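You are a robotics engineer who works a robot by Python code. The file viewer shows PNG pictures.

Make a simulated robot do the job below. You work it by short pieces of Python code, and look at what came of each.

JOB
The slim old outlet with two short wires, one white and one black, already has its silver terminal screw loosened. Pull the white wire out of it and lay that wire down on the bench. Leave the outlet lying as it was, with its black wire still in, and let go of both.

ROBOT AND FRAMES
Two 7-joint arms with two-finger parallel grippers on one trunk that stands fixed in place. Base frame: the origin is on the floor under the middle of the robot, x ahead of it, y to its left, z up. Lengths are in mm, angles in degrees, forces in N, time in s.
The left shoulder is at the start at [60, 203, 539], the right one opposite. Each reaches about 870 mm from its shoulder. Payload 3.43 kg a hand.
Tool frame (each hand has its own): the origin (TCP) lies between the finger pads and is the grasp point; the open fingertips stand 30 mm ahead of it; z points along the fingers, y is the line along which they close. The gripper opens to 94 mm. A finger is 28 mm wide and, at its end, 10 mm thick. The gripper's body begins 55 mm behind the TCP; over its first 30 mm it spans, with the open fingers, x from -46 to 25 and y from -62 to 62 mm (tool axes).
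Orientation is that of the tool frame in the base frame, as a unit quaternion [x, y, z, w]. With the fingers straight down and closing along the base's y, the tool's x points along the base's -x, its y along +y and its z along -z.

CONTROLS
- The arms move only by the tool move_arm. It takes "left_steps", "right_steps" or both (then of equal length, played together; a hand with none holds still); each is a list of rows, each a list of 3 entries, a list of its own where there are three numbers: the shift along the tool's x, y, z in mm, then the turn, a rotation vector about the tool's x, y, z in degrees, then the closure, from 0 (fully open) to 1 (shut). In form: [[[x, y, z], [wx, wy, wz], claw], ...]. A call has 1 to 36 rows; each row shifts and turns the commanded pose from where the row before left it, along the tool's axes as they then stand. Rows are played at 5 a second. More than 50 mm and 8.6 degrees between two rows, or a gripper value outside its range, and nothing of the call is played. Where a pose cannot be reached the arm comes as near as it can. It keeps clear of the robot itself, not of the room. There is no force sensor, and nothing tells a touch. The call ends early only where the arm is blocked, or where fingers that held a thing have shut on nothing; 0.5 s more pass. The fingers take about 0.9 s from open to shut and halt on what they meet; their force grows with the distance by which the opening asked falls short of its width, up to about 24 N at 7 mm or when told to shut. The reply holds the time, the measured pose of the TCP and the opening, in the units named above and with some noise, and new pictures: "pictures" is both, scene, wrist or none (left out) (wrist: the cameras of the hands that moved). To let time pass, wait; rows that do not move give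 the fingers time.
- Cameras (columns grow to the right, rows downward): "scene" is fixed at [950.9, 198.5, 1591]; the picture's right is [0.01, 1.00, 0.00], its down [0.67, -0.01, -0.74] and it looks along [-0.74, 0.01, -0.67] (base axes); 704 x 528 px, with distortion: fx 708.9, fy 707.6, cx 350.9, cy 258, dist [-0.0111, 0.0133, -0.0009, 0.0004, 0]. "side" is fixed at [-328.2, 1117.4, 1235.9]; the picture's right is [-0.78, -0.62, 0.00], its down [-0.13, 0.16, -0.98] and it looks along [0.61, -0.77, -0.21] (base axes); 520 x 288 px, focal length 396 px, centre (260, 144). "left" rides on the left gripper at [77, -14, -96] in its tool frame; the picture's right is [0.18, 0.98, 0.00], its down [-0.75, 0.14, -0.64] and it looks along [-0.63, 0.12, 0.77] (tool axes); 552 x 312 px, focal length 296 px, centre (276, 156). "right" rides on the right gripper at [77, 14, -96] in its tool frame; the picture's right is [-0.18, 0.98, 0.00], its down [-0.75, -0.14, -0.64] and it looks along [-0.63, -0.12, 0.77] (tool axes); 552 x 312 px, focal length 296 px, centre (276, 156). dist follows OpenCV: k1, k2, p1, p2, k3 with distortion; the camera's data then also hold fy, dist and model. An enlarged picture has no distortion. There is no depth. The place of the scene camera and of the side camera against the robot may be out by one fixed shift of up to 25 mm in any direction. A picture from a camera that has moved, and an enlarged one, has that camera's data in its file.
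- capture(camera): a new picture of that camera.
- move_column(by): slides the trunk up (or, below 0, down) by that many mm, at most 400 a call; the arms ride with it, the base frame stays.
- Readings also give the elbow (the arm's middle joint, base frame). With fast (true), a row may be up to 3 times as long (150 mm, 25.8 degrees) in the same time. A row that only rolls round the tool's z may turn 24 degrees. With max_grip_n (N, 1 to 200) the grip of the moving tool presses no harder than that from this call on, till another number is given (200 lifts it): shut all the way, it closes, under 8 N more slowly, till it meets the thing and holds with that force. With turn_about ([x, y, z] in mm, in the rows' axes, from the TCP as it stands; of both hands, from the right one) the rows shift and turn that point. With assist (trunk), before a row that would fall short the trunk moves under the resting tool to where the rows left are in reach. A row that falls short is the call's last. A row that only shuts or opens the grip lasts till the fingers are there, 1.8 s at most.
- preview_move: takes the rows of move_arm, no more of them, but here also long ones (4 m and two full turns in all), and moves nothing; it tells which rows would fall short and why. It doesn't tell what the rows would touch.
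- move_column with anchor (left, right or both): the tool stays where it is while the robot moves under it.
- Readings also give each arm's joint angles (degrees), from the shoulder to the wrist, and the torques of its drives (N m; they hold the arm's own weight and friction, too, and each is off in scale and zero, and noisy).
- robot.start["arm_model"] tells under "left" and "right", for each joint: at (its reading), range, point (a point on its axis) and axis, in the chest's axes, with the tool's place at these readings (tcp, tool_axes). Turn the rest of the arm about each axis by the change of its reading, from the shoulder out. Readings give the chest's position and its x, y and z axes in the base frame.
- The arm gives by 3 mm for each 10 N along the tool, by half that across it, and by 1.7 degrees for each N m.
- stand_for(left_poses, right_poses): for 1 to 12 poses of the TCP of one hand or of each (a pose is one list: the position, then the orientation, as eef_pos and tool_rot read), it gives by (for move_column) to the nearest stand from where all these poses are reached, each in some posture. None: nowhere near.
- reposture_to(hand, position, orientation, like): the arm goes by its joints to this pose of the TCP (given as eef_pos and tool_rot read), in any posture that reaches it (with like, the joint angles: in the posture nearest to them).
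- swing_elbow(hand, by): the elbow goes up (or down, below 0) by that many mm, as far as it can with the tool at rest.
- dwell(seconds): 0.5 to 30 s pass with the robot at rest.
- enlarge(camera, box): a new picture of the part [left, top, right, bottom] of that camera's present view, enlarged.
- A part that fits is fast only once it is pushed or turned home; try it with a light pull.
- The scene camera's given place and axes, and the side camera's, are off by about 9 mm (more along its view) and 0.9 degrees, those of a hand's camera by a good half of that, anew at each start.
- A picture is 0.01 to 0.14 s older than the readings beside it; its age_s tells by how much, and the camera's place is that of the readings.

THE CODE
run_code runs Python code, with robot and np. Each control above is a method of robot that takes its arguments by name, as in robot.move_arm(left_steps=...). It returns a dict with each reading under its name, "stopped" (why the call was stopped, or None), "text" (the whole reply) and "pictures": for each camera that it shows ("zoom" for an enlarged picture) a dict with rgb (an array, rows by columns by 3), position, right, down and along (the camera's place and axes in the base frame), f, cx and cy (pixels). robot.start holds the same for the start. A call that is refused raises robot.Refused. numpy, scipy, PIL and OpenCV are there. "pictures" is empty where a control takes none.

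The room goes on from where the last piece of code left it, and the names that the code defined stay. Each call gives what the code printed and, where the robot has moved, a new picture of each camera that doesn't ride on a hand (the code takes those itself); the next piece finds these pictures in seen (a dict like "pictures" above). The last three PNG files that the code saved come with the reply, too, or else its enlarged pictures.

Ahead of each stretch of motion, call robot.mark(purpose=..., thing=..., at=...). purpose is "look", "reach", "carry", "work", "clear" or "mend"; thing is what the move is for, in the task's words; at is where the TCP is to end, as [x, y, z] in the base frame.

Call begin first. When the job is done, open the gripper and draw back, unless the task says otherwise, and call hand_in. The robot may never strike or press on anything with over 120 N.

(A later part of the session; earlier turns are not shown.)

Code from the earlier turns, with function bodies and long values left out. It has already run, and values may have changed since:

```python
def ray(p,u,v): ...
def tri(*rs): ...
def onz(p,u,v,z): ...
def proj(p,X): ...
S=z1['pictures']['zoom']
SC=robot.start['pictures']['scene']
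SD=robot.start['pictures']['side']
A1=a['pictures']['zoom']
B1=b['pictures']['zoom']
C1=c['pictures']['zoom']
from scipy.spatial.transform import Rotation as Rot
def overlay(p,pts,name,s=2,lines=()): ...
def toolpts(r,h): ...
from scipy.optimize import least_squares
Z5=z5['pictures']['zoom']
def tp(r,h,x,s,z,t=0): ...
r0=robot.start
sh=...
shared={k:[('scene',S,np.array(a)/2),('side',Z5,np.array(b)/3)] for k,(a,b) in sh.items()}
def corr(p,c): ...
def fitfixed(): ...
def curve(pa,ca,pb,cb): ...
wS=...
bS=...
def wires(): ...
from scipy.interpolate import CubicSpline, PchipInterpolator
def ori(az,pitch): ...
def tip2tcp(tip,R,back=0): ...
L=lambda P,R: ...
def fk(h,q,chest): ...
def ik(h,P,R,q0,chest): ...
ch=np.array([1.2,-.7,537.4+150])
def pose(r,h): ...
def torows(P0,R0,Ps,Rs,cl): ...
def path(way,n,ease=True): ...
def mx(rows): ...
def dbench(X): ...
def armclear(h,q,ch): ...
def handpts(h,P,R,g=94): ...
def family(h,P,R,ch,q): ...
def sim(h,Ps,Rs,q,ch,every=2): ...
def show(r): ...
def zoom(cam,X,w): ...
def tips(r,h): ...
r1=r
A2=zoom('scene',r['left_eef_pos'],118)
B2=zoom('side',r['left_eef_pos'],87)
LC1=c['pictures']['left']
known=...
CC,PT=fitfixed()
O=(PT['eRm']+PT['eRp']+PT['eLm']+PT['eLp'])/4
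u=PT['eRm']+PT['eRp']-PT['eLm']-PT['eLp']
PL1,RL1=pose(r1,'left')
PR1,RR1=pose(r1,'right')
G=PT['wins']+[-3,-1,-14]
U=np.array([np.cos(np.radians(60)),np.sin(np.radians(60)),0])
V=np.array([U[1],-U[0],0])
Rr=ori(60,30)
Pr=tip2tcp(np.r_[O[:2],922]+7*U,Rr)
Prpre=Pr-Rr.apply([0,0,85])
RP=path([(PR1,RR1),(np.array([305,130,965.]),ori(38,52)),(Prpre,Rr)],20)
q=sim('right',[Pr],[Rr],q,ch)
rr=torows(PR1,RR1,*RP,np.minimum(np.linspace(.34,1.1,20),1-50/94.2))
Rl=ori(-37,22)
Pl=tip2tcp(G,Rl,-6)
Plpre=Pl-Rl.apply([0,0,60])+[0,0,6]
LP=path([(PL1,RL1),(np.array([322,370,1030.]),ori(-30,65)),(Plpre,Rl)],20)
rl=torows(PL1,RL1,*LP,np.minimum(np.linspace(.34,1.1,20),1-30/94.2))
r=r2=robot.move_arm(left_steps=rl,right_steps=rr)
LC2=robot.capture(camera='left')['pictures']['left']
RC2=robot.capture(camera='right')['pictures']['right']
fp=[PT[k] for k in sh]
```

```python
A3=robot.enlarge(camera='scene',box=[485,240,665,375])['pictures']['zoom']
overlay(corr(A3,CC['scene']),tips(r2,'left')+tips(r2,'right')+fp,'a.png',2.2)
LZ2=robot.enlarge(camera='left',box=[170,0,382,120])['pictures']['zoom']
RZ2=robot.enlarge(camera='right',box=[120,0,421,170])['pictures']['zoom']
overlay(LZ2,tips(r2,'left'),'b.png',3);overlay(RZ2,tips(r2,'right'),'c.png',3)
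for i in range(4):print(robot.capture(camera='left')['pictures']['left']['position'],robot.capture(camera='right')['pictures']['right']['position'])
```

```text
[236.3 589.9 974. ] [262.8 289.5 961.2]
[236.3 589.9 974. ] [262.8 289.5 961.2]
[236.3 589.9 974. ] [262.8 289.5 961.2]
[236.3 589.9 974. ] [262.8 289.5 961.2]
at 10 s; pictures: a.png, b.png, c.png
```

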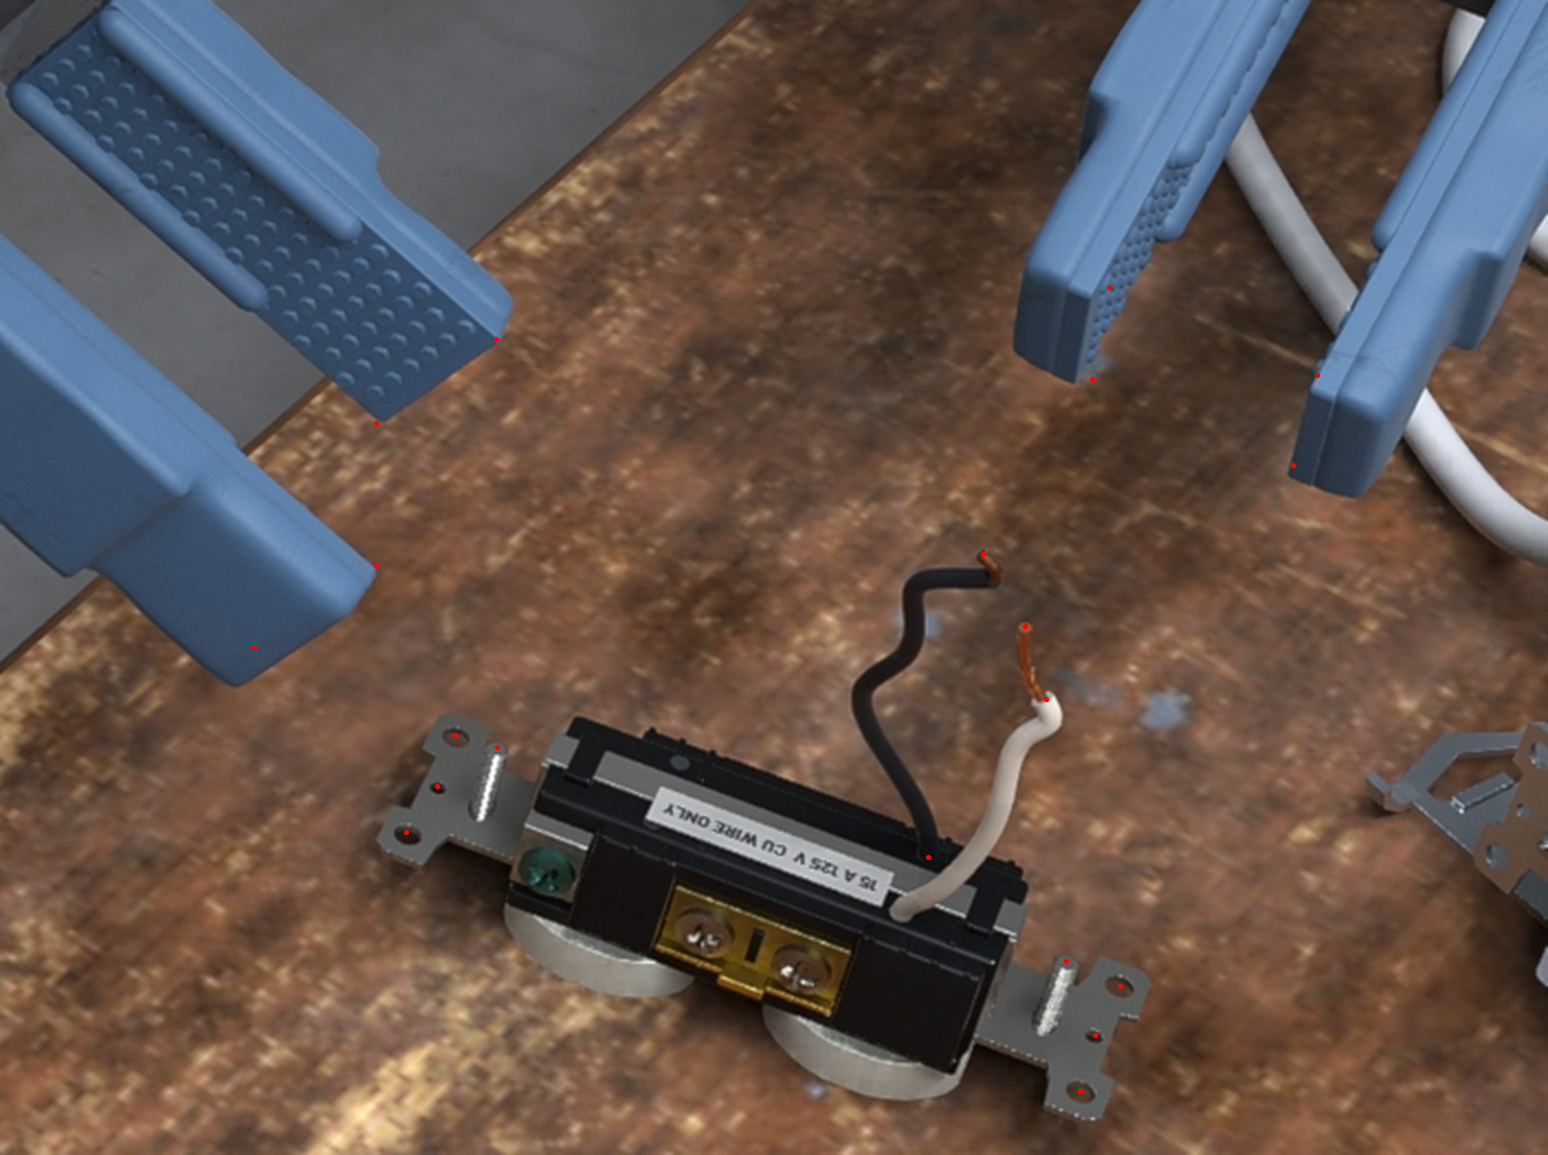

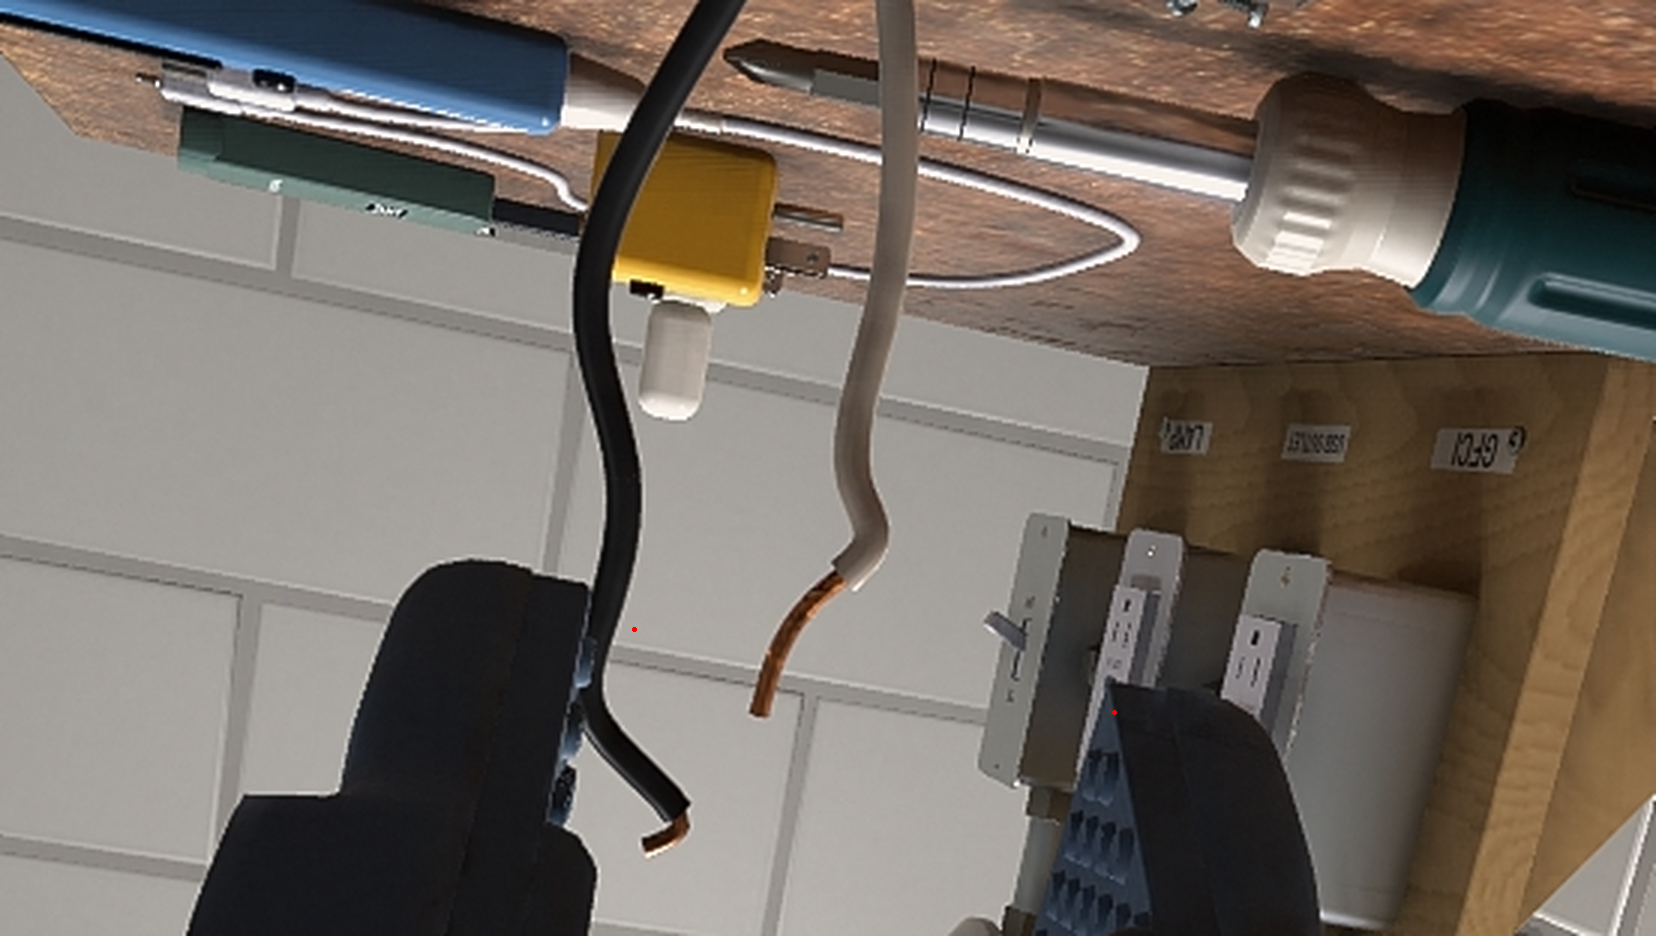

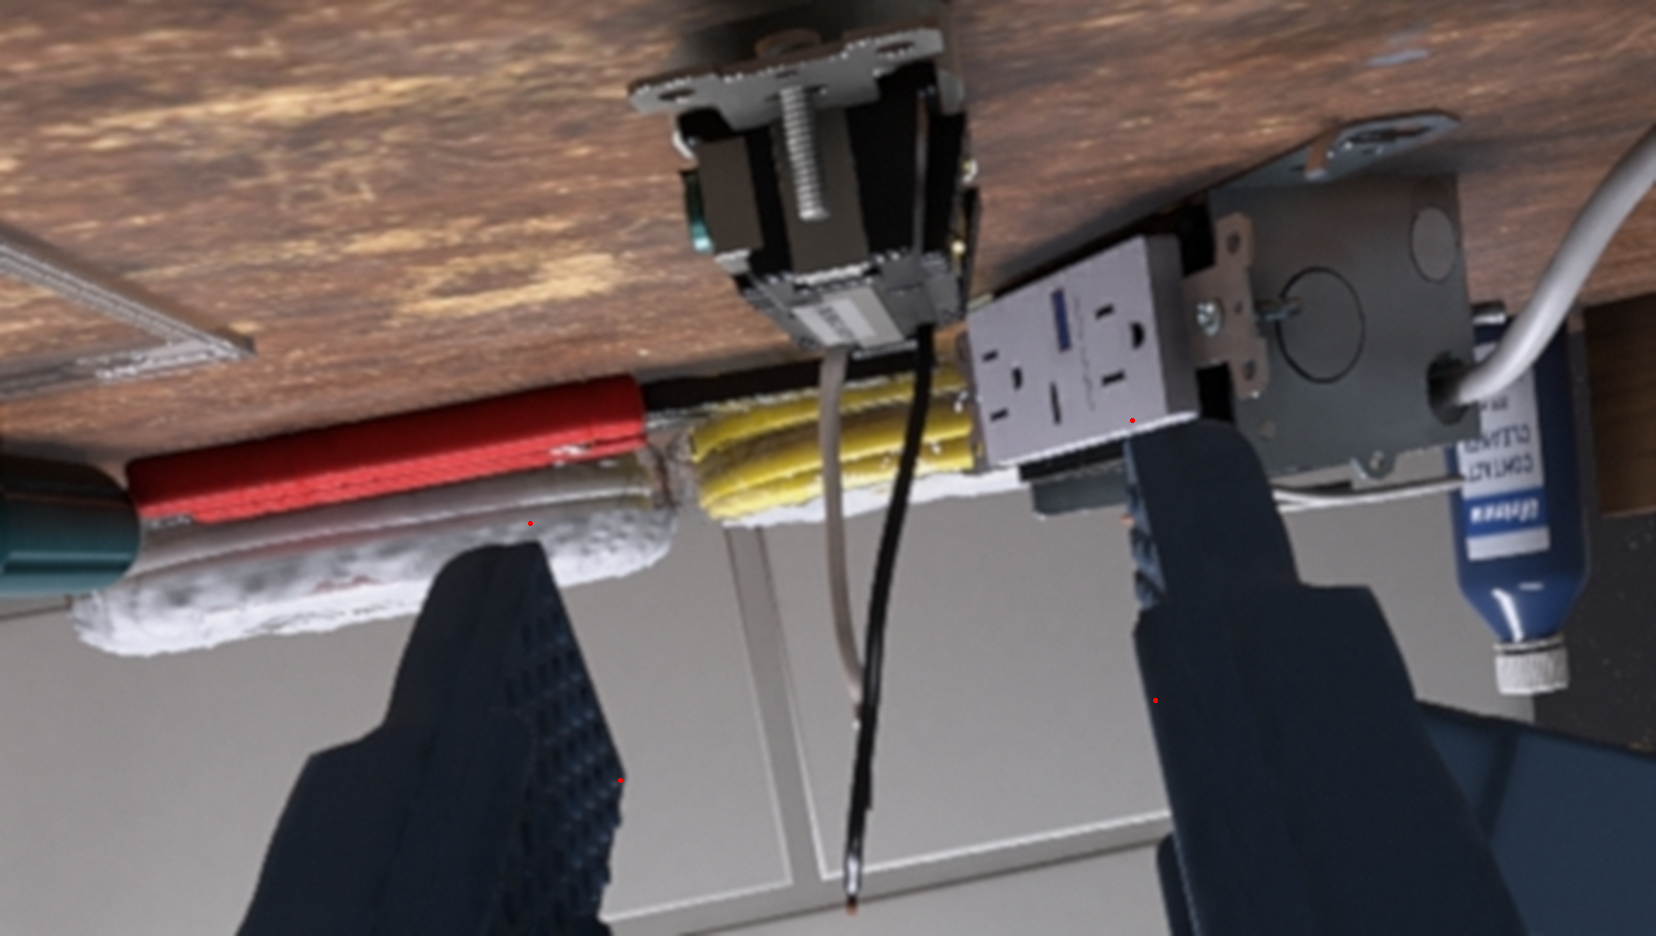

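```python
RD={0:r0,1:r1,2:r2};GAP={(0,'left'):94.2,(0,'right'):94.2,(1,'left'):65.9,(1,'right'):65.9,(2,'left'):30,(2,'right'):50}
OBS=[]
def ob(cam,p,s,i,*items):
    for uv,t in items:OBS.append((cam,p,np.array(uv)/s,i,t))
ob('scene',A1,2,0,((514,977),('right',-14,-1)),((551,871),('right',14,-1)),((975,970),('right',-14,1)))
ob('side',B1,3,0,((676,742),('right',-14,-1)),((765,762),('right',14,-1)))
ob('side',C1,3,0,((675,745),('left',-14,-1)),((768,772),('left',14,-1)))
ob('scene',A2,2,1,((357,852),('left',-14,-1)),((396,680),('left',14,-1)),((977,914),('left',-14,1)))
ob('side',B2,3,1,((843,578),('left',-14,-1)),((960,620),('left',14,-1)),((672,693),('left',14,1)))
for n,l in shared.items():
    for c,p,uv in l:ob(c,p,1,0,(uv,n))
ob('scene',S,2,0,((876,650),'wbase'),((992,238),'bins'))
ob('side',Z5,3,0,((588,62),'bins'))
ob('left',r0['pictures']['left'],3,0,((512,184),('left',14,-1)),((518,343),('left',-14,-1)),((1137,300),('left',14,1)),((1075,434),('left',-14,1)))
ob('right',r0['pictures']['right'],3,0,((533,317),('right',14,-1)),((591,443),('right',-14,-1)),((1115,214),('right',14,1)),((1113,362),('right',-14,1)))
ob('left',LC1,3,1,((610,202),('left',14,-1)),((1053,283),('left',14,1)),((999,424),('left',-14,1)))
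ob('scene',A3,2.2,2,((500,342),('right',-14,1)),((382,423),('right',14,1)),((374,568),('right',-14,-1)),((1093,291),('left',-14,-1)),((1076,383),('left',14,-1)),((1313,386),('left',-14,1)),((1290,477),('left',14,1)))
ob('left',LZ2,3,2,((588,584),('left',14,-1)),((1111,682),('left',14,1)),((759,714),'wtip'),((843,577),'wins'),((646,849),'btip'),((680,813),'bins'),((724,55),'dtip'))
ob('right',RZ2,3,2,((540,542),('right',14,-1)),((624,778),('right',-14,-1)),((1126,436),('right',14,1)),((851,911),'btip'),((814,216),'sL'),((677,93),'eLp'),((897,48),'eLm'),((787,71),'cL'),((925,325),'bbase'),((836,350),'wbase'))
ob('right',RC2,3,2,((26,268),'dtip'))
def bundle():
    names=sorted({o[4] for o in OBS if isinstance(o[4],str)})
    hs=sorted({(o[3],o[4][0]) for o in OBS if not isinstance(o[4],str)}|{(o[3],o[0]) for o in OBS if o[0] in('left','right')})
    X0=np.concatenate([PT.get(n,PT['wins']) for n in names]);n0=27+6*len(hs)
    def model(x):
        C={'scene':np.r_[x[:3]+x[3:6],x[6:9]],'side':np.r_[x[:3]+x[9:12],x[12:15]],'left':x[15:21],'right':x[21:27]}
        H={}
        for j,(i,h) in enumerate(hs):
            P,R=pose(RD[i],h);e=x[27+6*j:33+6*j];H[i,h]=(P+e[:3],Rot.from_rotvec(np.radians(e[3:]))*R)
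        return C,H,{n:x[n0+3*j:n0+3*j+3] for j,n in enumerate(names)}
    def f(x):
        C,H,Q=model(x)
        res=[x[:3]/12,x[3:6]/5,x[6:9]/.5,x[9:12]/5,x[12:15]/.5,x[15:27]/np.tile([3,3,3,.35,.35,.35],2),x[27:n0]/np.tile([1.2,1.2,1.2,.2,.2,.2],len(hs))]
        cache={}
        for c,p,uv,i,t in OBS:
            if id(p) not in cache:cache[id(p)]=truecam(c,p,i,C,H)
            q=cache[id(p)]
            if isinstance(t,str):X=Q[t]
            else:P,R=H[i,t[0]];X=P+R.apply([t[1],t[2]*GAP[i,t[0]]/2,30])
            res.append((proj(q,X)-uv)/q['f']*np.linalg.norm(X-q['position'])/0.5)
        return np.concatenate(res)
    s=least_squares(f,np.r_[np.zeros(n0),X0],loss='soft_l1',f_scale=2)
    print('cost',s.cost,'max res',np.abs(s.fun).max())
    return model(s.x)
def truecam(c,p,i,C,H):
    if c in('scene','side'):return corr(p,C[c])
    P0,R0=pose(RD[i],c);P,R=H.get((i,c),(P0,R0));q=dict(p);e=C[c]
    q['position']=P+R.apply(R0.inv().apply(p['position']-P0)+e[:3]);M=R*Rot.from_rotvec(np.radians(e[3:]))*R0.inv()
    for k in['right','down','along']:q[k]=M.apply(p[k])
    return q
CC,HH,PT=bundle()
print(CC)
for k,(P,R) in HH.items():print(k,P,P-pose(RD[k[0]],k[1])[0])
O=(PT['eRm']+PT['eRp']+PT['eLm']+PT['eLp'])/4;u=PT['eRm']+PT['eRp']-PT['eLm']-PT['eLp'];print(O,u/2,np.degrees(np.arctan2(u[1],u[0])))
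uvz=lambda X:np.array([(X-O)@U,(X-O)@V,X[...,2]]).T
for k,v in PT.items():print(k,v,uvz(v))
a=corr(S,CC['scene']);b=truecam('left',LZ2,2,CC,HH)
wL=np.array([(893,0),(900,100),(899,200),(886,290),(864,380),(853,440),(858,490),(870,530),(862,558),(843,577),(800,618),(772,665),(759,714)])/3
bL=np.array([(722,0),(675,75),(630,160),(600,240),(592,310),(602,390),(620,460),(623,530),(610,610),(593,680),(598,725),(630,765),(680,813),(646,849)])/3
W=np.r_[[PT['wbase']],curve(a,wS[3:],b,wL)];Bk=np.r_[[PT['bbase']],curve(a,bS[2:],b,bL)]
P,R=HH[2,'left']
print(np.c_[W,R.inv().apply(W-P)]);print(np.c_[Bk,R.inv().apply(Bk-P)])
for n,uv,z in [('top +v L',(428,512),926),('top +v R',(975,712),926),('top -v L',(475,410),926),('top -v R',(1027,597),926)]:print(n,uvz(onz(a,uv[0]/2,uv[1]/2,PT['bbase'][2])))
```

```text
cost 61.287846357200834 max res 2.446122356433547
{'scene': array([-3.7, -6.2, -8. , -0.4, -0.6,  0. ]), 'side': array([-11.1,  -4.6, -14.9,   0.3,   0.5,   0.5]), 'left': array([-5.7,  1.9,  5.7,  0.1,  0.3, -0.2]), 'right': array([ 2. ,  1.6, -2.7,  0.3, -0. ,  0.1])}
(0, 'left') [424.8 202.2 724.3] [ 0.4 -0.3  1.2]
(0, 'right') [ 319.8 -200.6  726. ] [-0.1  2.3  0.3]
(1, 'left') [320.6 206.8 952.5] [-0.   0.5 -0.3]
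(2, 'left') [ 338.4  529.3 1007.3] [ 0.3 -2.2 -0.5]
(2, 'right') [335.2 385.6 978.2] [-0.5 -0.2 -0.4]
[381.2 465.7 910.5] [48.9 85.  -0.2] 60.06232243492218
bbase [385.4 485.5 926.4] [ 19.3  -6.3 926.4]
bins [ 403.7  472.  1003.5] [  16.8   16.2 1003.5]
btip [ 402.9  470.  1006.8] [  14.6   16.6 1006.8]
cL [357.2 424.  910.6] [-48.1   0.1 910.6]
cR [405.  507.5 910.4] [ 48.2  -0.3 910.4]
dtip [550.9 355.2 915.1] [-10.8 202.2 915.1]
eLm [347.3 428.6 910.6] [-49.  -10.9 910.6]
eLp [366.2 417.7 910.6] [-49.   11.  910.6]
eRm [396.2 513.6 910.4] [ 49.  -11.  910.4]
eRp [415.1 502.7 910.4] [ 49.   10.9 910.4]
pen [591.7 215.6 919.3] [-111.3  307.4  919.3]
ph1 [479.2 385.6 901.7] [-20.3 124.9 901.7]
ph2 [530.5 450.2 902. ] [ 61.2 137.1 902. ]
sL [360.7 429.8 922.6] [-41.3   0.1 922.6]
sR [401.6 501.5 922.4] [ 41.2  -0.3 922.4]
wbase [396.3 478.7 927.4] [ 18.9   6.6 927.4]
wins [405.3 483.5 981.6] [ 27.5  11.9 981.6]
wtip [403.5 478.5 993.8] [ 22.3  12.9 993.8]
[[396.3 478.7 927.4  45.2  -5.6 101. ]
 [404.2 482.4 951.2  21.7   2.1  95.9]
 [400.7 485.1 954.5  20.3   2.2  90.6]
 [405.6 481.7 967.6   5.9   2.3  91.2]
 [381.4 494.6 946.   36.   -1.9  74.1]
 [385.2 494.3 953.4  28.    0.2  74.4]
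 [404.5 485.4 977.8  -2.5   4.6  84.5]
 [398.8 487.  974.5   2.7   2.4  80.6]
 [403.4 480.9 985.5 -10.3   0.3  83.3]
 [403.1 478.6 993.5 -18.1  -1.7  81.3]]
[[ 385.4  485.5  926.4   51.    -6.7   89.5]
 [ 387.2  477.1  944.6   31.7  -12.4   88.7]
 [ 386.7  472.4  952.4   23.6  -16.4   88.1]
 [ 397.6  463.1  972.1   -0.1  -17.4   94. ]
 [ 419.2  452.2 1000.8  -35.6  -13.2  105.2]
 [ 381.1  473.6  962.1   16.5  -18.9   79.6]
 [ 396.5  467.4  983.8   -9.6  -14.6   86.3]
 [ 403.6  462.7  997.8  -25.8  -14.2   88.9]
 [ 395.3  467.   993.3  -18.2  -15.7   82.1]
 [ 388.9  473.1  987.9   -9.9  -14.7   76. ]
 [ 403.8  471.4 1003.9  -29.6   -7.    82. ]
 [ 395.5  473.5  999.7  -22.6  -10.3   76.3]]
top +v L [-32.6  10.7 926.4]
top +v R [ 31.2   9.6 926.4]
top -v L [-32.8  -7.5 926.4]
top -v R [ 31.8 -10.4 926.4]
at 10 s; pictures: none, as the robot has not moved
```

```python
Pr=tip2tcp(np.r_[O[:2],923]+7*U,Rr);Pc=HH[2,'right'][0]
print(Pr,Rr.inv().apply(Pr-Pc),np.degrees((Rr.inv()*HH[2,'right'][1]).as_rotvec()))
rr=torows(Pc,Rr,*path([(Pc,Rr),(Pr,Rr)],7),np.linspace(1-50/94.2,1-36/94.2,7))
pv=robot.preview_move(right_steps=rr)['text'];print(pv);assert 'every row' in pv
robot.mark(purpose='reach',thing='old outlet',at=Pr.tolist())
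r=r3=robot.move_arm(right_steps=rr);show(r)
A4=robot.enlarge(camera='scene',box=[515,285,632,385])['pictures']['zoom']
overlay(corr(A4,CC['scene']),tips(r,'right')+[PT[k] for k in sh],'a.png',2)
RC3=robot.capture(camera='right')['pictures']['right'];RD[3]=r3
overlay(truecam('right',RC3,3,CC,HH),tips(r,'right')+[PT[k] for k in sh],'b.png',3)
```

```text
[371.7 449.2 938. ] [-1.9  0.2 83.6] [0.3 0.1 0.5]
every row is in reach
None t 12.1
  left_eef_pos [338.2, 531.4, 1007.9]
  left_tool_rot [0.262, 0.787, -0.177, 0.53]
  left_finger_gap 28.9
  left_joint angles [-49.8, -25.7, -67.8, 61.0, 18.3, 89.8, -65.2]
  left_joint torques [-0.61, 7.37, 6.9, -5.27, 0.99, -0.36, -0.01]
  left_elbow [-0.9, 430.0, 941.3]
  right_eef_pos [373.1, 450.0, 938.9]
  right_tool_rot [-0.432, 0.751, 0.25, 0.431]
  right_finger_gap 36.4
  right_joint angles [-61.7, 59.4, 25.1, 36.5, -44.6, 48.8, 20.6]
  right_joint torques [-3.07, -19.84, 2.74, -5.09, -0.32, -1.1, 0.11]
  right_elbow [192.3, 12.5, 923.9]
  right joints allow a turn about the tool's z of [160.0, -190.0]
  trunk travel left (down, up) [-244.0, 6.0]
  chest position [1.1, 1.7, 689.1]
at 12 s; pictures: scene, side, a.png, b.png
```

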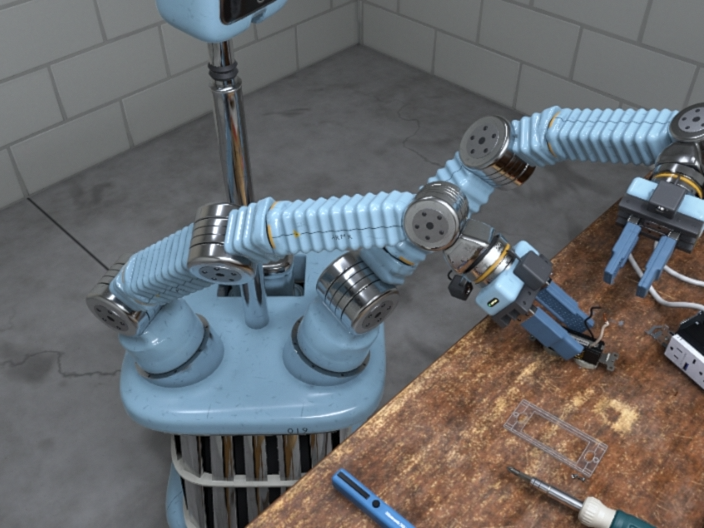

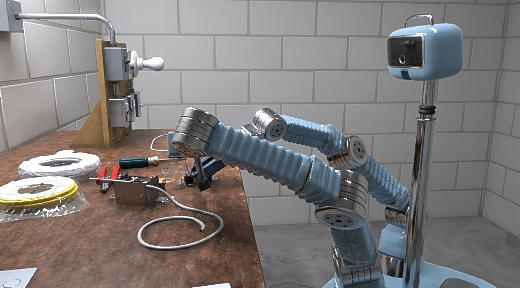

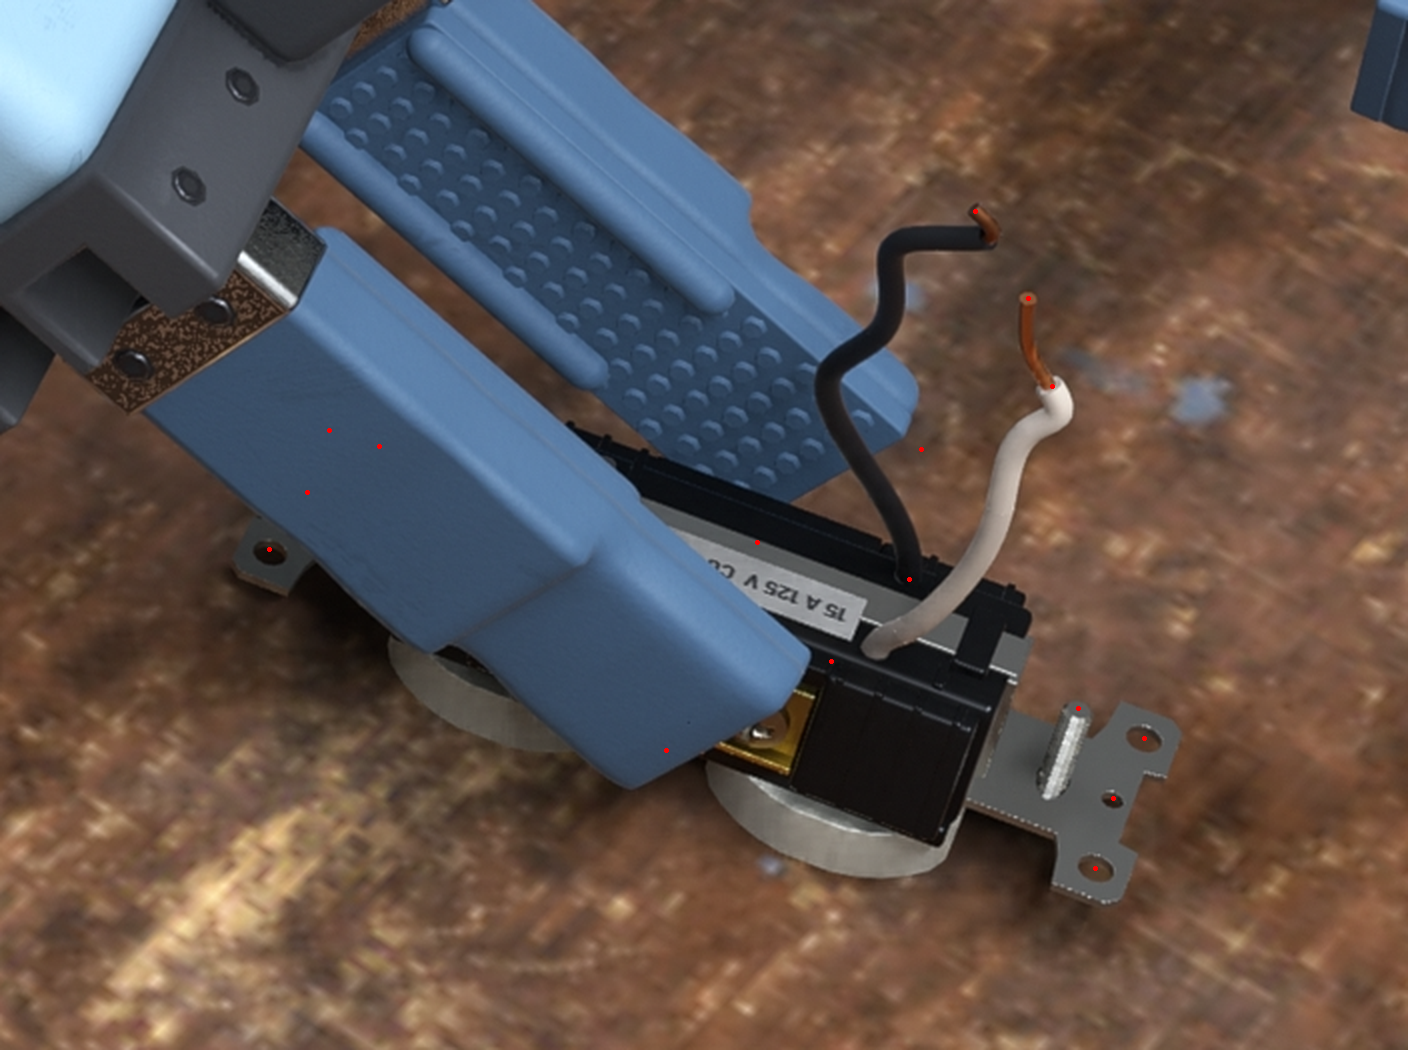

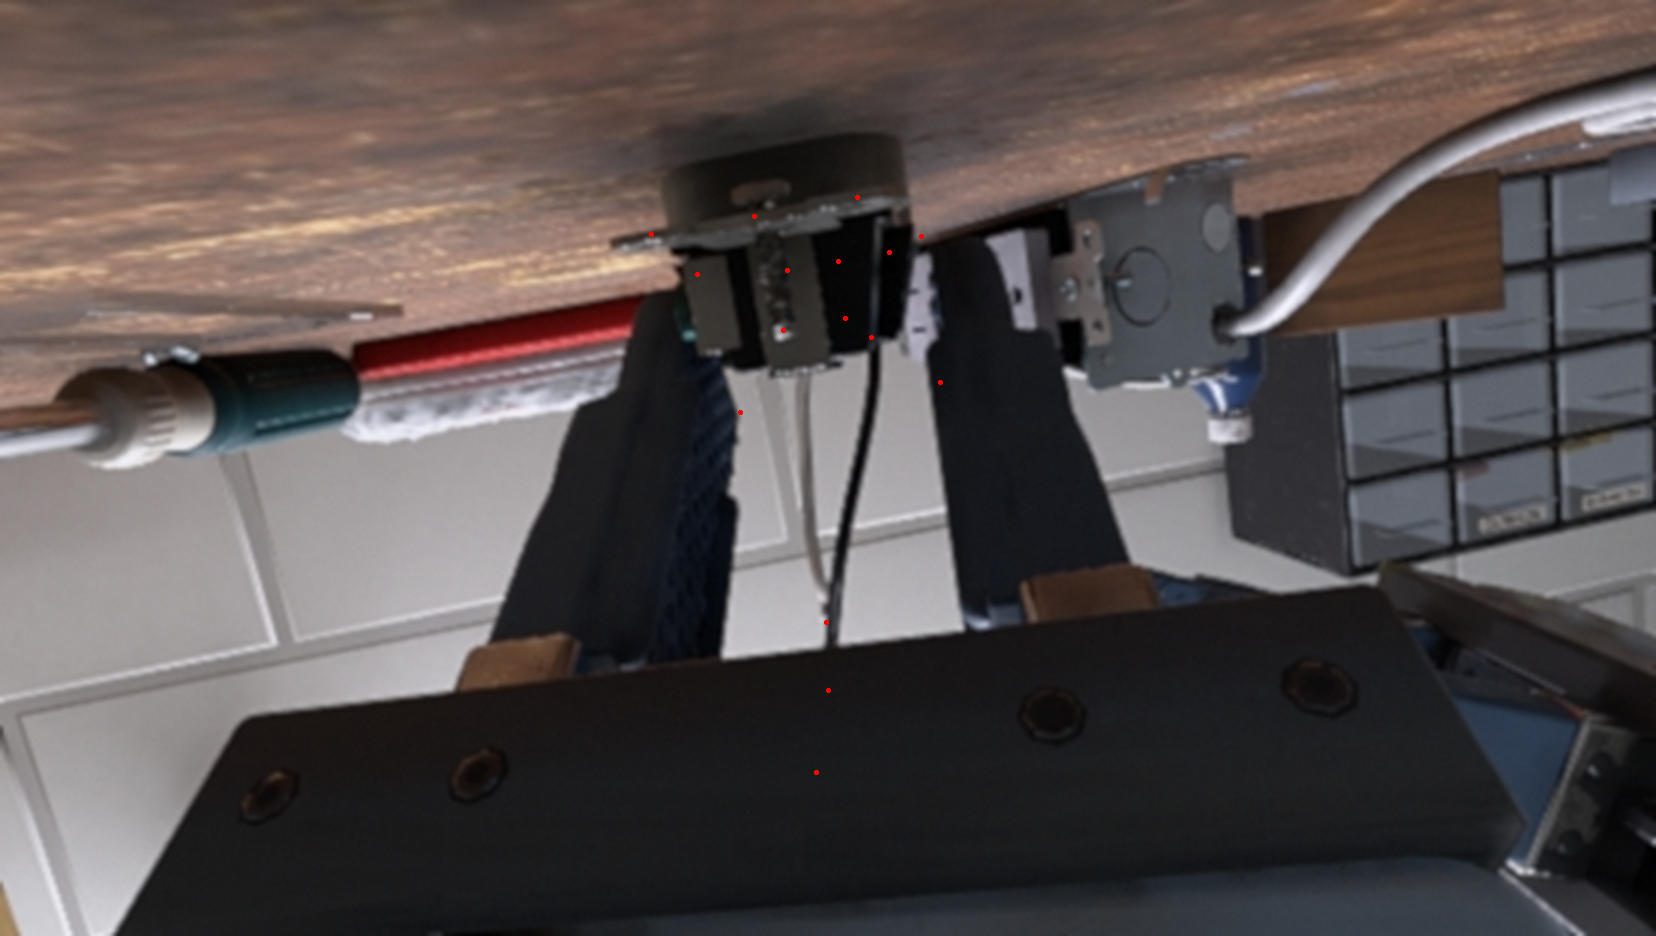

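```python
robot.mark(purpose='reach',thing='old outlet',at=Pr.tolist())
r=r4=robot.move_arm(right_steps=[[[0,0,1.5],[0,0,0],0.72],[[0,0,0],[0,0,0],1.0]]);show(r);RD[4]=r4
A5=robot.enlarge(camera='scene',box=[515,285,632,385])['pictures']['zoom']
overlay(corr(A5,CC['scene']),[PT[k] for k in sh],'a.png',2)
RZ4=robot.enlarge(camera='right',box=[100,30,440,222])['pictures']['zoom']
overlay(truecam('right',RZ4,4,CC,HH),[PT[k] for k in sh],'b.png',3)
LZ4=robot.enlarge(camera='left',box=[170,0,382,120])['pictures']['zoom']
overlay(truecam('left',LZ4,4,CC,HH),[PT[k] for k in sh],'c.png',3)
```

```text
None t 13.1
  left_eef_pos [338.2, 531.3, 1007.9]
  left_tool_rot [0.262, 0.786, -0.178, 0.531]
  left_finger_gap 28.9
  left_joint angles [-49.9, -25.8, -67.9, 61.0, 18.3, 89.8, -65.2]
  left_joint torques [-0.54, 7.59, 6.65, -5.1, 1.03, -0.37, 0.0]
  left_elbow [-5.7, 427.7, 944.2]
  right_eef_pos [374.4, 451.7, 941.7]
  right_tool_rot [-0.431, 0.752, 0.25, 0.432]
  right_finger_gap 28.6
  right_joint angles [-61.9, 60.1, 25.3, 34.9, -44.4, 49.4, 19.9]
  right_joint torques [-2.79, -18.68, 2.47, -4.47, -0.17, -0.76, 0.03]
  right_elbow [192.9, 12.8, 921.3]
  right joints allow a turn about the tool's z of [160.0, -190.0]
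  trunk travel left (down, up) [-244.0, 6.0]
  chest position [1.0, 1.6, 689.1]
at 13 s; pictures: scene, side, a.png, b.png, c.png
```

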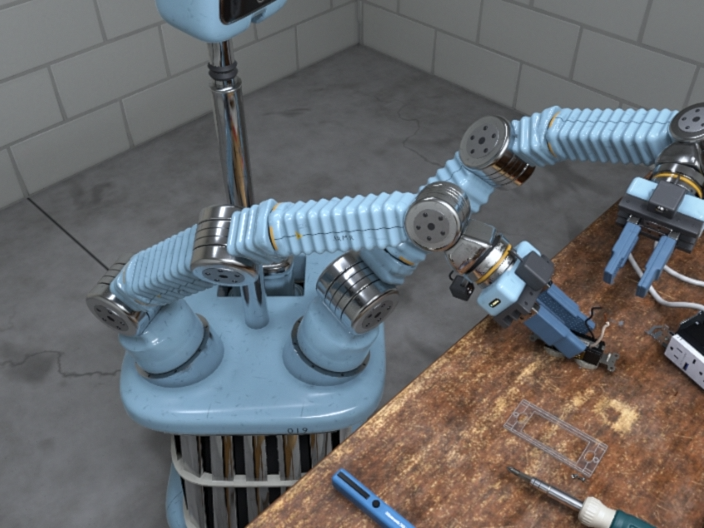

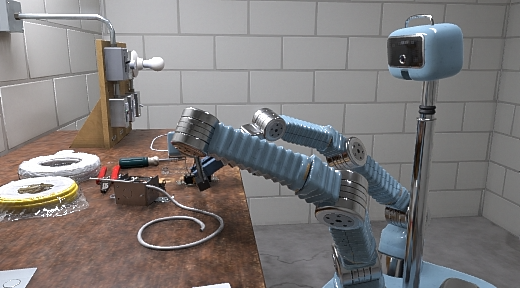

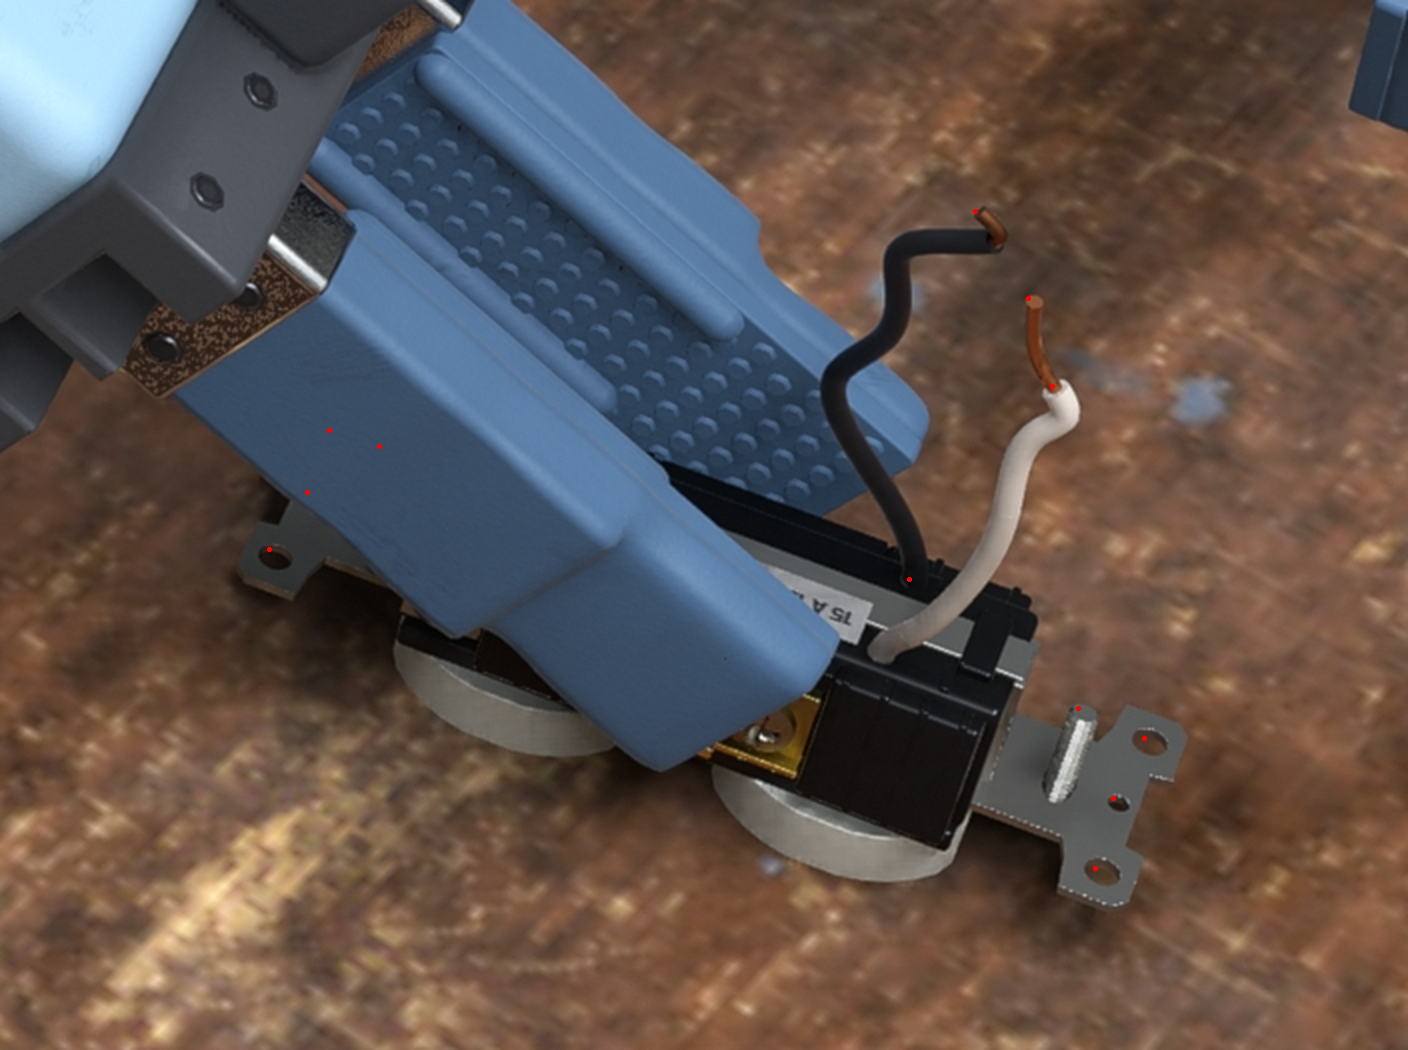

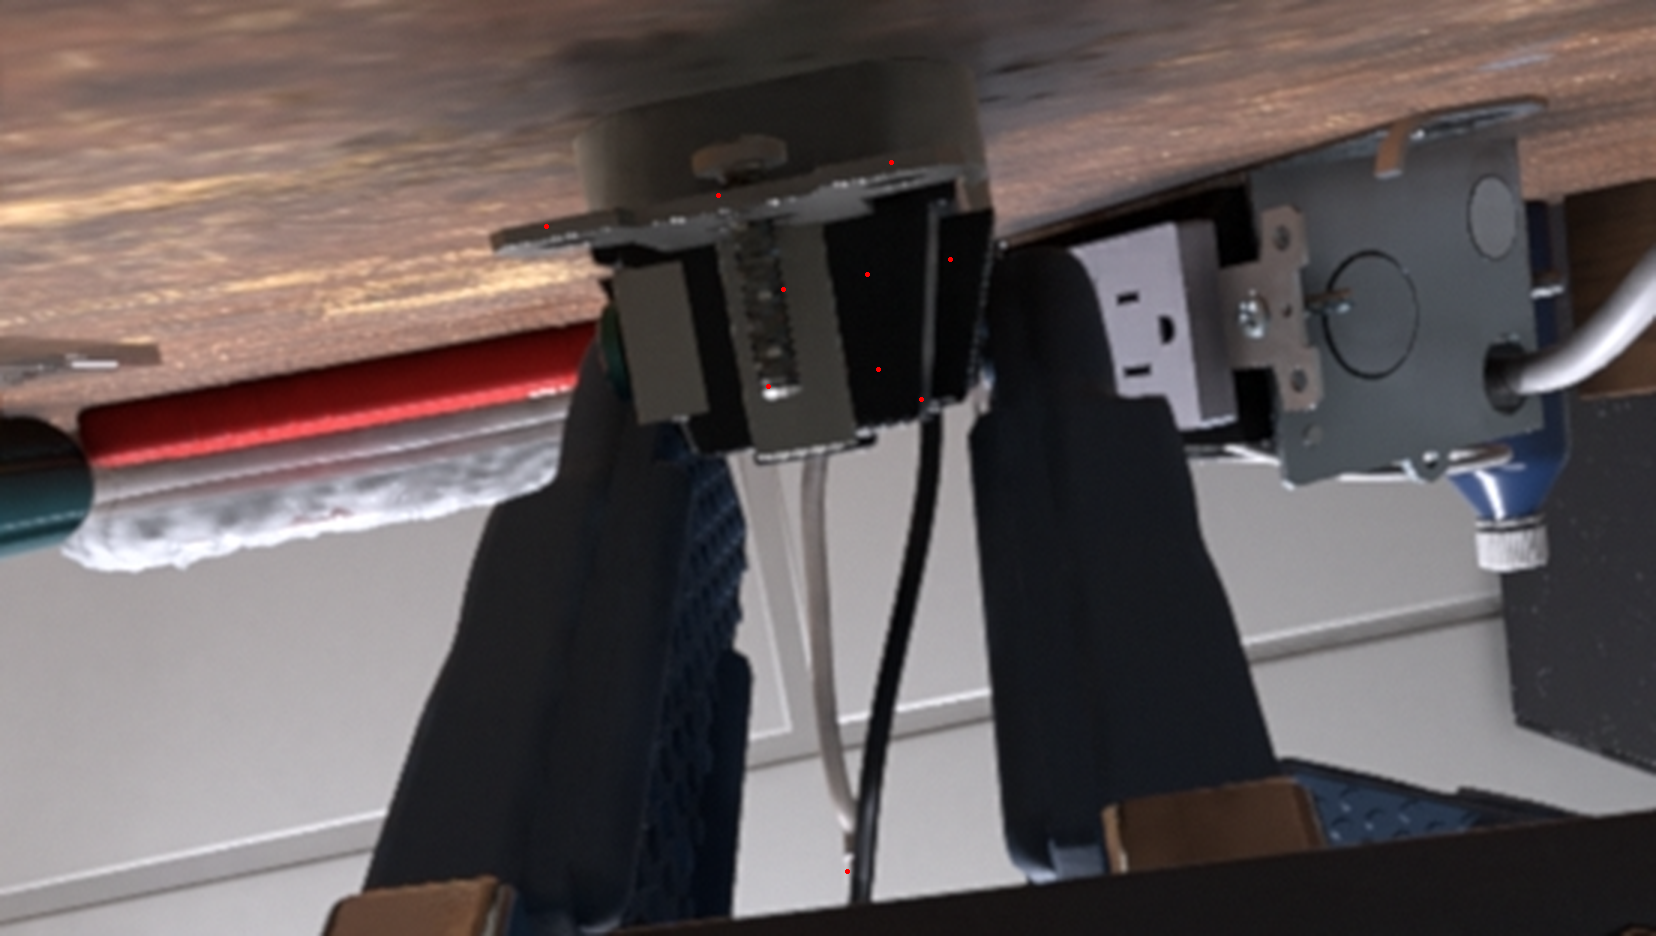

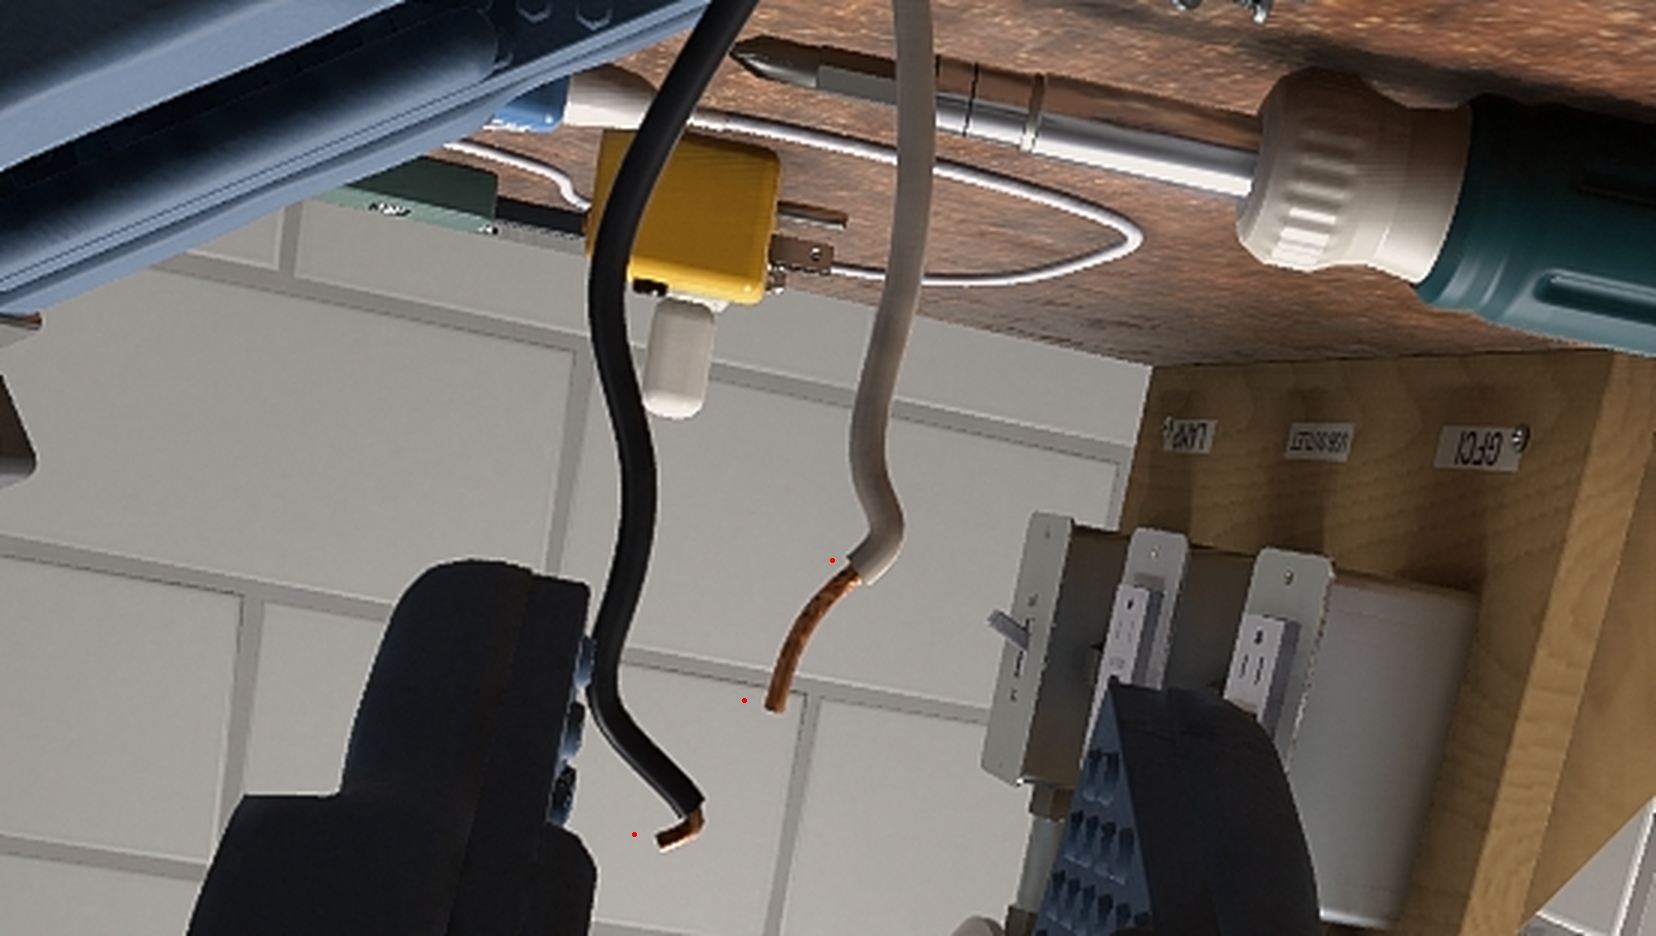

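```python
a=truecam('left',LZ2,2,CC,HH);b=truecam('right',RZ2,2,CC,HH)
wR=np.array([(836,350),(831,400),(832,460),(836,520),(839,580),(843,630),(852,675),(860,700),(860,725),(864,770),(866,805)])/3
bR=np.array([(925,325),(924,370),(913,430),(898,495),(885,560),(877,620),(872,680),(866,740),(859,800),(854,860),(851,911)])/3
W=np.r_[[PT['wbase']],curve(a,wL,b,wR)]+0.9*U;Bk=np.r_[[PT['bbase']],curve(a,bL,b,bR)]+0.9*U
Pc,Rc=HH[2,'left']
print(np.c_[W,uvz(W),Rc.inv().apply(W-Pc)]);print(np.c_[Bk,uvz(Bk),Rc.inv().apply(Bk-Pc)])
overlay(corr(A5,CC['scene']),list(W)+list(Bk),'a.png',2)
overlay(corr(Z5,CC['side']),list(W-.9*U)+list(Bk-.9*U),'b.png',3)
def dense(C,n=300):
    s=np.r_[0,np.cumsum(np.linalg.norm(np.diff(C,axis=0),axis=1))];return PchipInterpolator(s,C)(np.linspace(0,s[-1],n))
Wd,Bd=dense(W),dense(Bk)
def boxd(X,lo,hi):return np.linalg.norm(np.maximum(np.maximum(np.array(lo)-X,X-np.array(hi)),0),axis=1).min()
print(np.degrees((Rl.inv()*Rc).as_rotvec()))
for az in [-30,-37,-44]:
  for zc in [958,961,964,967]:
    R=ori(az,22);g=Wd[np.argmin(abs(Wd[:,2]-zc))];P=tip2tcp(g,R,-8)
    w=R.inv().apply(Wd-P);bb=R.inv().apply(Bd-P);ins=(abs(w[:,0])<14)&(w[:,2]<30)
    print(az,zc,'white x',w[ins,0].min().round(1),w[ins,0].max().round(1),'y',w[ins,1].min().round(1),w[ins,1].max().round(1),'z',w[ins,2].min().round(1),w[ins,2].max().round(1),'black clr gap10',round(boxd(bb,[-14,-15,8],[14,-5,30])-1.4,1),'base',w[0])
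```

```text
[[396.8 479.5 927.4  19.8   6.6 927.4  45.3  -4.7 100.9]
 [401.8 482.1 940.8  24.5   9.7 940.8  31.9   0.4  98.2]
 [403.4 483.1 947.2  26.2  10.5 947.2  25.8   2.1  96.5]
 [404.8 483.7 953.8  27.4  11.4 953.8  19.3   3.4  94.6]
 [405.5 483.4 960.2  27.5  12.1 960.2  13.2   3.6  92.9]
 [405.6 482.8 966.9  27.   12.5 966.9   6.8   3.1  90.8]
 [405.4 482.8 971.4  27.   12.4 971.4   2.7   3.1  89. ]
 [405.7 483.9 975.   28.   12.1 975.   -0.6   4.1  87.3]
 [406.5 485.1 977.8  29.5  12.2 977.8  -3.1   5.6  86.1]
 [406.7 484.7 980.1  29.2  12.5 980.1  -5.3   5.4  85.6]
 [406.1 483.6 981.7  28.   12.6 981.7  -6.9   4.1  85.2]
 [404.6 481.2 985.5  25.2  12.5 985.5 -10.5   1.3  84. ]
 [404.  479.7 989.5  23.6  12.7 989.5 -14.4  -0.3  82.9]
 [404.  479.4 992.8  23.3  12.9 992.8 -17.5  -0.6  81.9]]
[[ 385.8  486.3  926.4   20.2   -6.3  926.4   51.1   -5.8   89.4]
 [ 386.8  477.9  944.8   13.4   -1.3  944.8   31.8  -12.    87.9]
 [ 386.9  474.7  949.8   10.7    0.4  949.8   26.4  -14.5   87.9]
 [ 387.3  471.4  955.6    8.1    2.4  955.6   20.2  -16.9   87.8]
 [ 387.9  469.2  961.1    6.4    4.   961.1   14.4  -18.3   87.5]
 [ 389.1  468.4  965.9    6.3    5.4  965.9    9.4  -18.2   87. ]
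 [ 391.1  468.8  971.3    7.7    6.9  971.3    3.9  -16.7   86.2]
 [ 393.3  469.8  976.1    9.6    8.4  976.1   -1.   -14.6   85.5]
 [ 394.9  469.8  981.2   10.4    9.8  981.2   -6.2  -13.6   84.8]
 [ 396.3  468.6  987.5   10.1   11.6  987.5  -12.8  -13.8   84.1]
 [ 397.2  467.2  993.3    9.3   13.   993.3  -18.6  -14.4   83.4]
 [ 398.4  467.4  996.9   10.2   14.   996.9  -22.3  -13.4   82.8]
 [ 400.8  469.5  999.8   13.1   15.   999.8  -25.2  -10.4   82.3]
 [ 404.1  472.9 1003.1   17.8   16.2 1003.1  -28.5   -5.6   81.7]
 [ 403.3  470.7 1006.3   15.4   16.6 1006.3  -31.8   -7.9   81.1]]
[-0.1  0.  -0.1]
-30 958 white x -13.8 13.9 y -2.2 0.0 z 16.8 25.6 black clr gap10 -0.7 base [30.4 -7.7 28.5]
-30 961 white x -13.9 14.0 y -1.4 1.1 z 16.3 25.8 black clr gap10 0.6 base [33.2 -7.7 29.4]
-30 964 white x -13.9 14.0 y -0.5 2.3 z 16.4 26.0 black clr gap10 0.5 base [36.1 -7.4 30.3]
-30 967 white x -13.9 13.9 y -0.1 2.5 z 16.4 26.2 black clr gap10 0.1 base [38.9 -7.2 31.3]
-37 958 white x -13.8 13.8 y -2.4 0.0 z 16.9 25.9 black clr gap10 0.2 base [30.  -8.3 29.4]
-37 961 white x -14.0 13.9 y -1.6 1.2 z 16.1 26.0 black clr gap10 1.4 base [32.9 -8.3 30.3]
-37 964 white x -14.0 13.9 y -0.7 2.3 z 16.1 26.0 black clr gap10 0.8 base [35.7 -8.  31.2]
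-37 967 white x -13.8 13.9 y -0.1 2.4 z 16.3 26.2 black clr gap10 0.3 base [38.6 -7.9 32.1]
-44 958 white x -13.8 13.9 y -2.6 0.0 z 16.9 26.2 black clr gap10 1.0 base [29.6 -8.8 30.4]
-44 961 white x -13.9 13.8 y -1.8 1.2 z 16.0 26.2 black clr gap10 1.8 base [32.5 -8.8 31.3]
-44 964 white x -13.9 13.9 y -0.8 2.2 z 15.8 26.1 black clr gap10 0.9 base [35.3 -8.6 32.1]
-44 967 white x -14.0 13.9 y -0.1 2.4 z 16.2 26.2 black clr gap10 0.3 base [38.2 -8.4 33.1]
at 13 s; pictures: a.png, b.png
```

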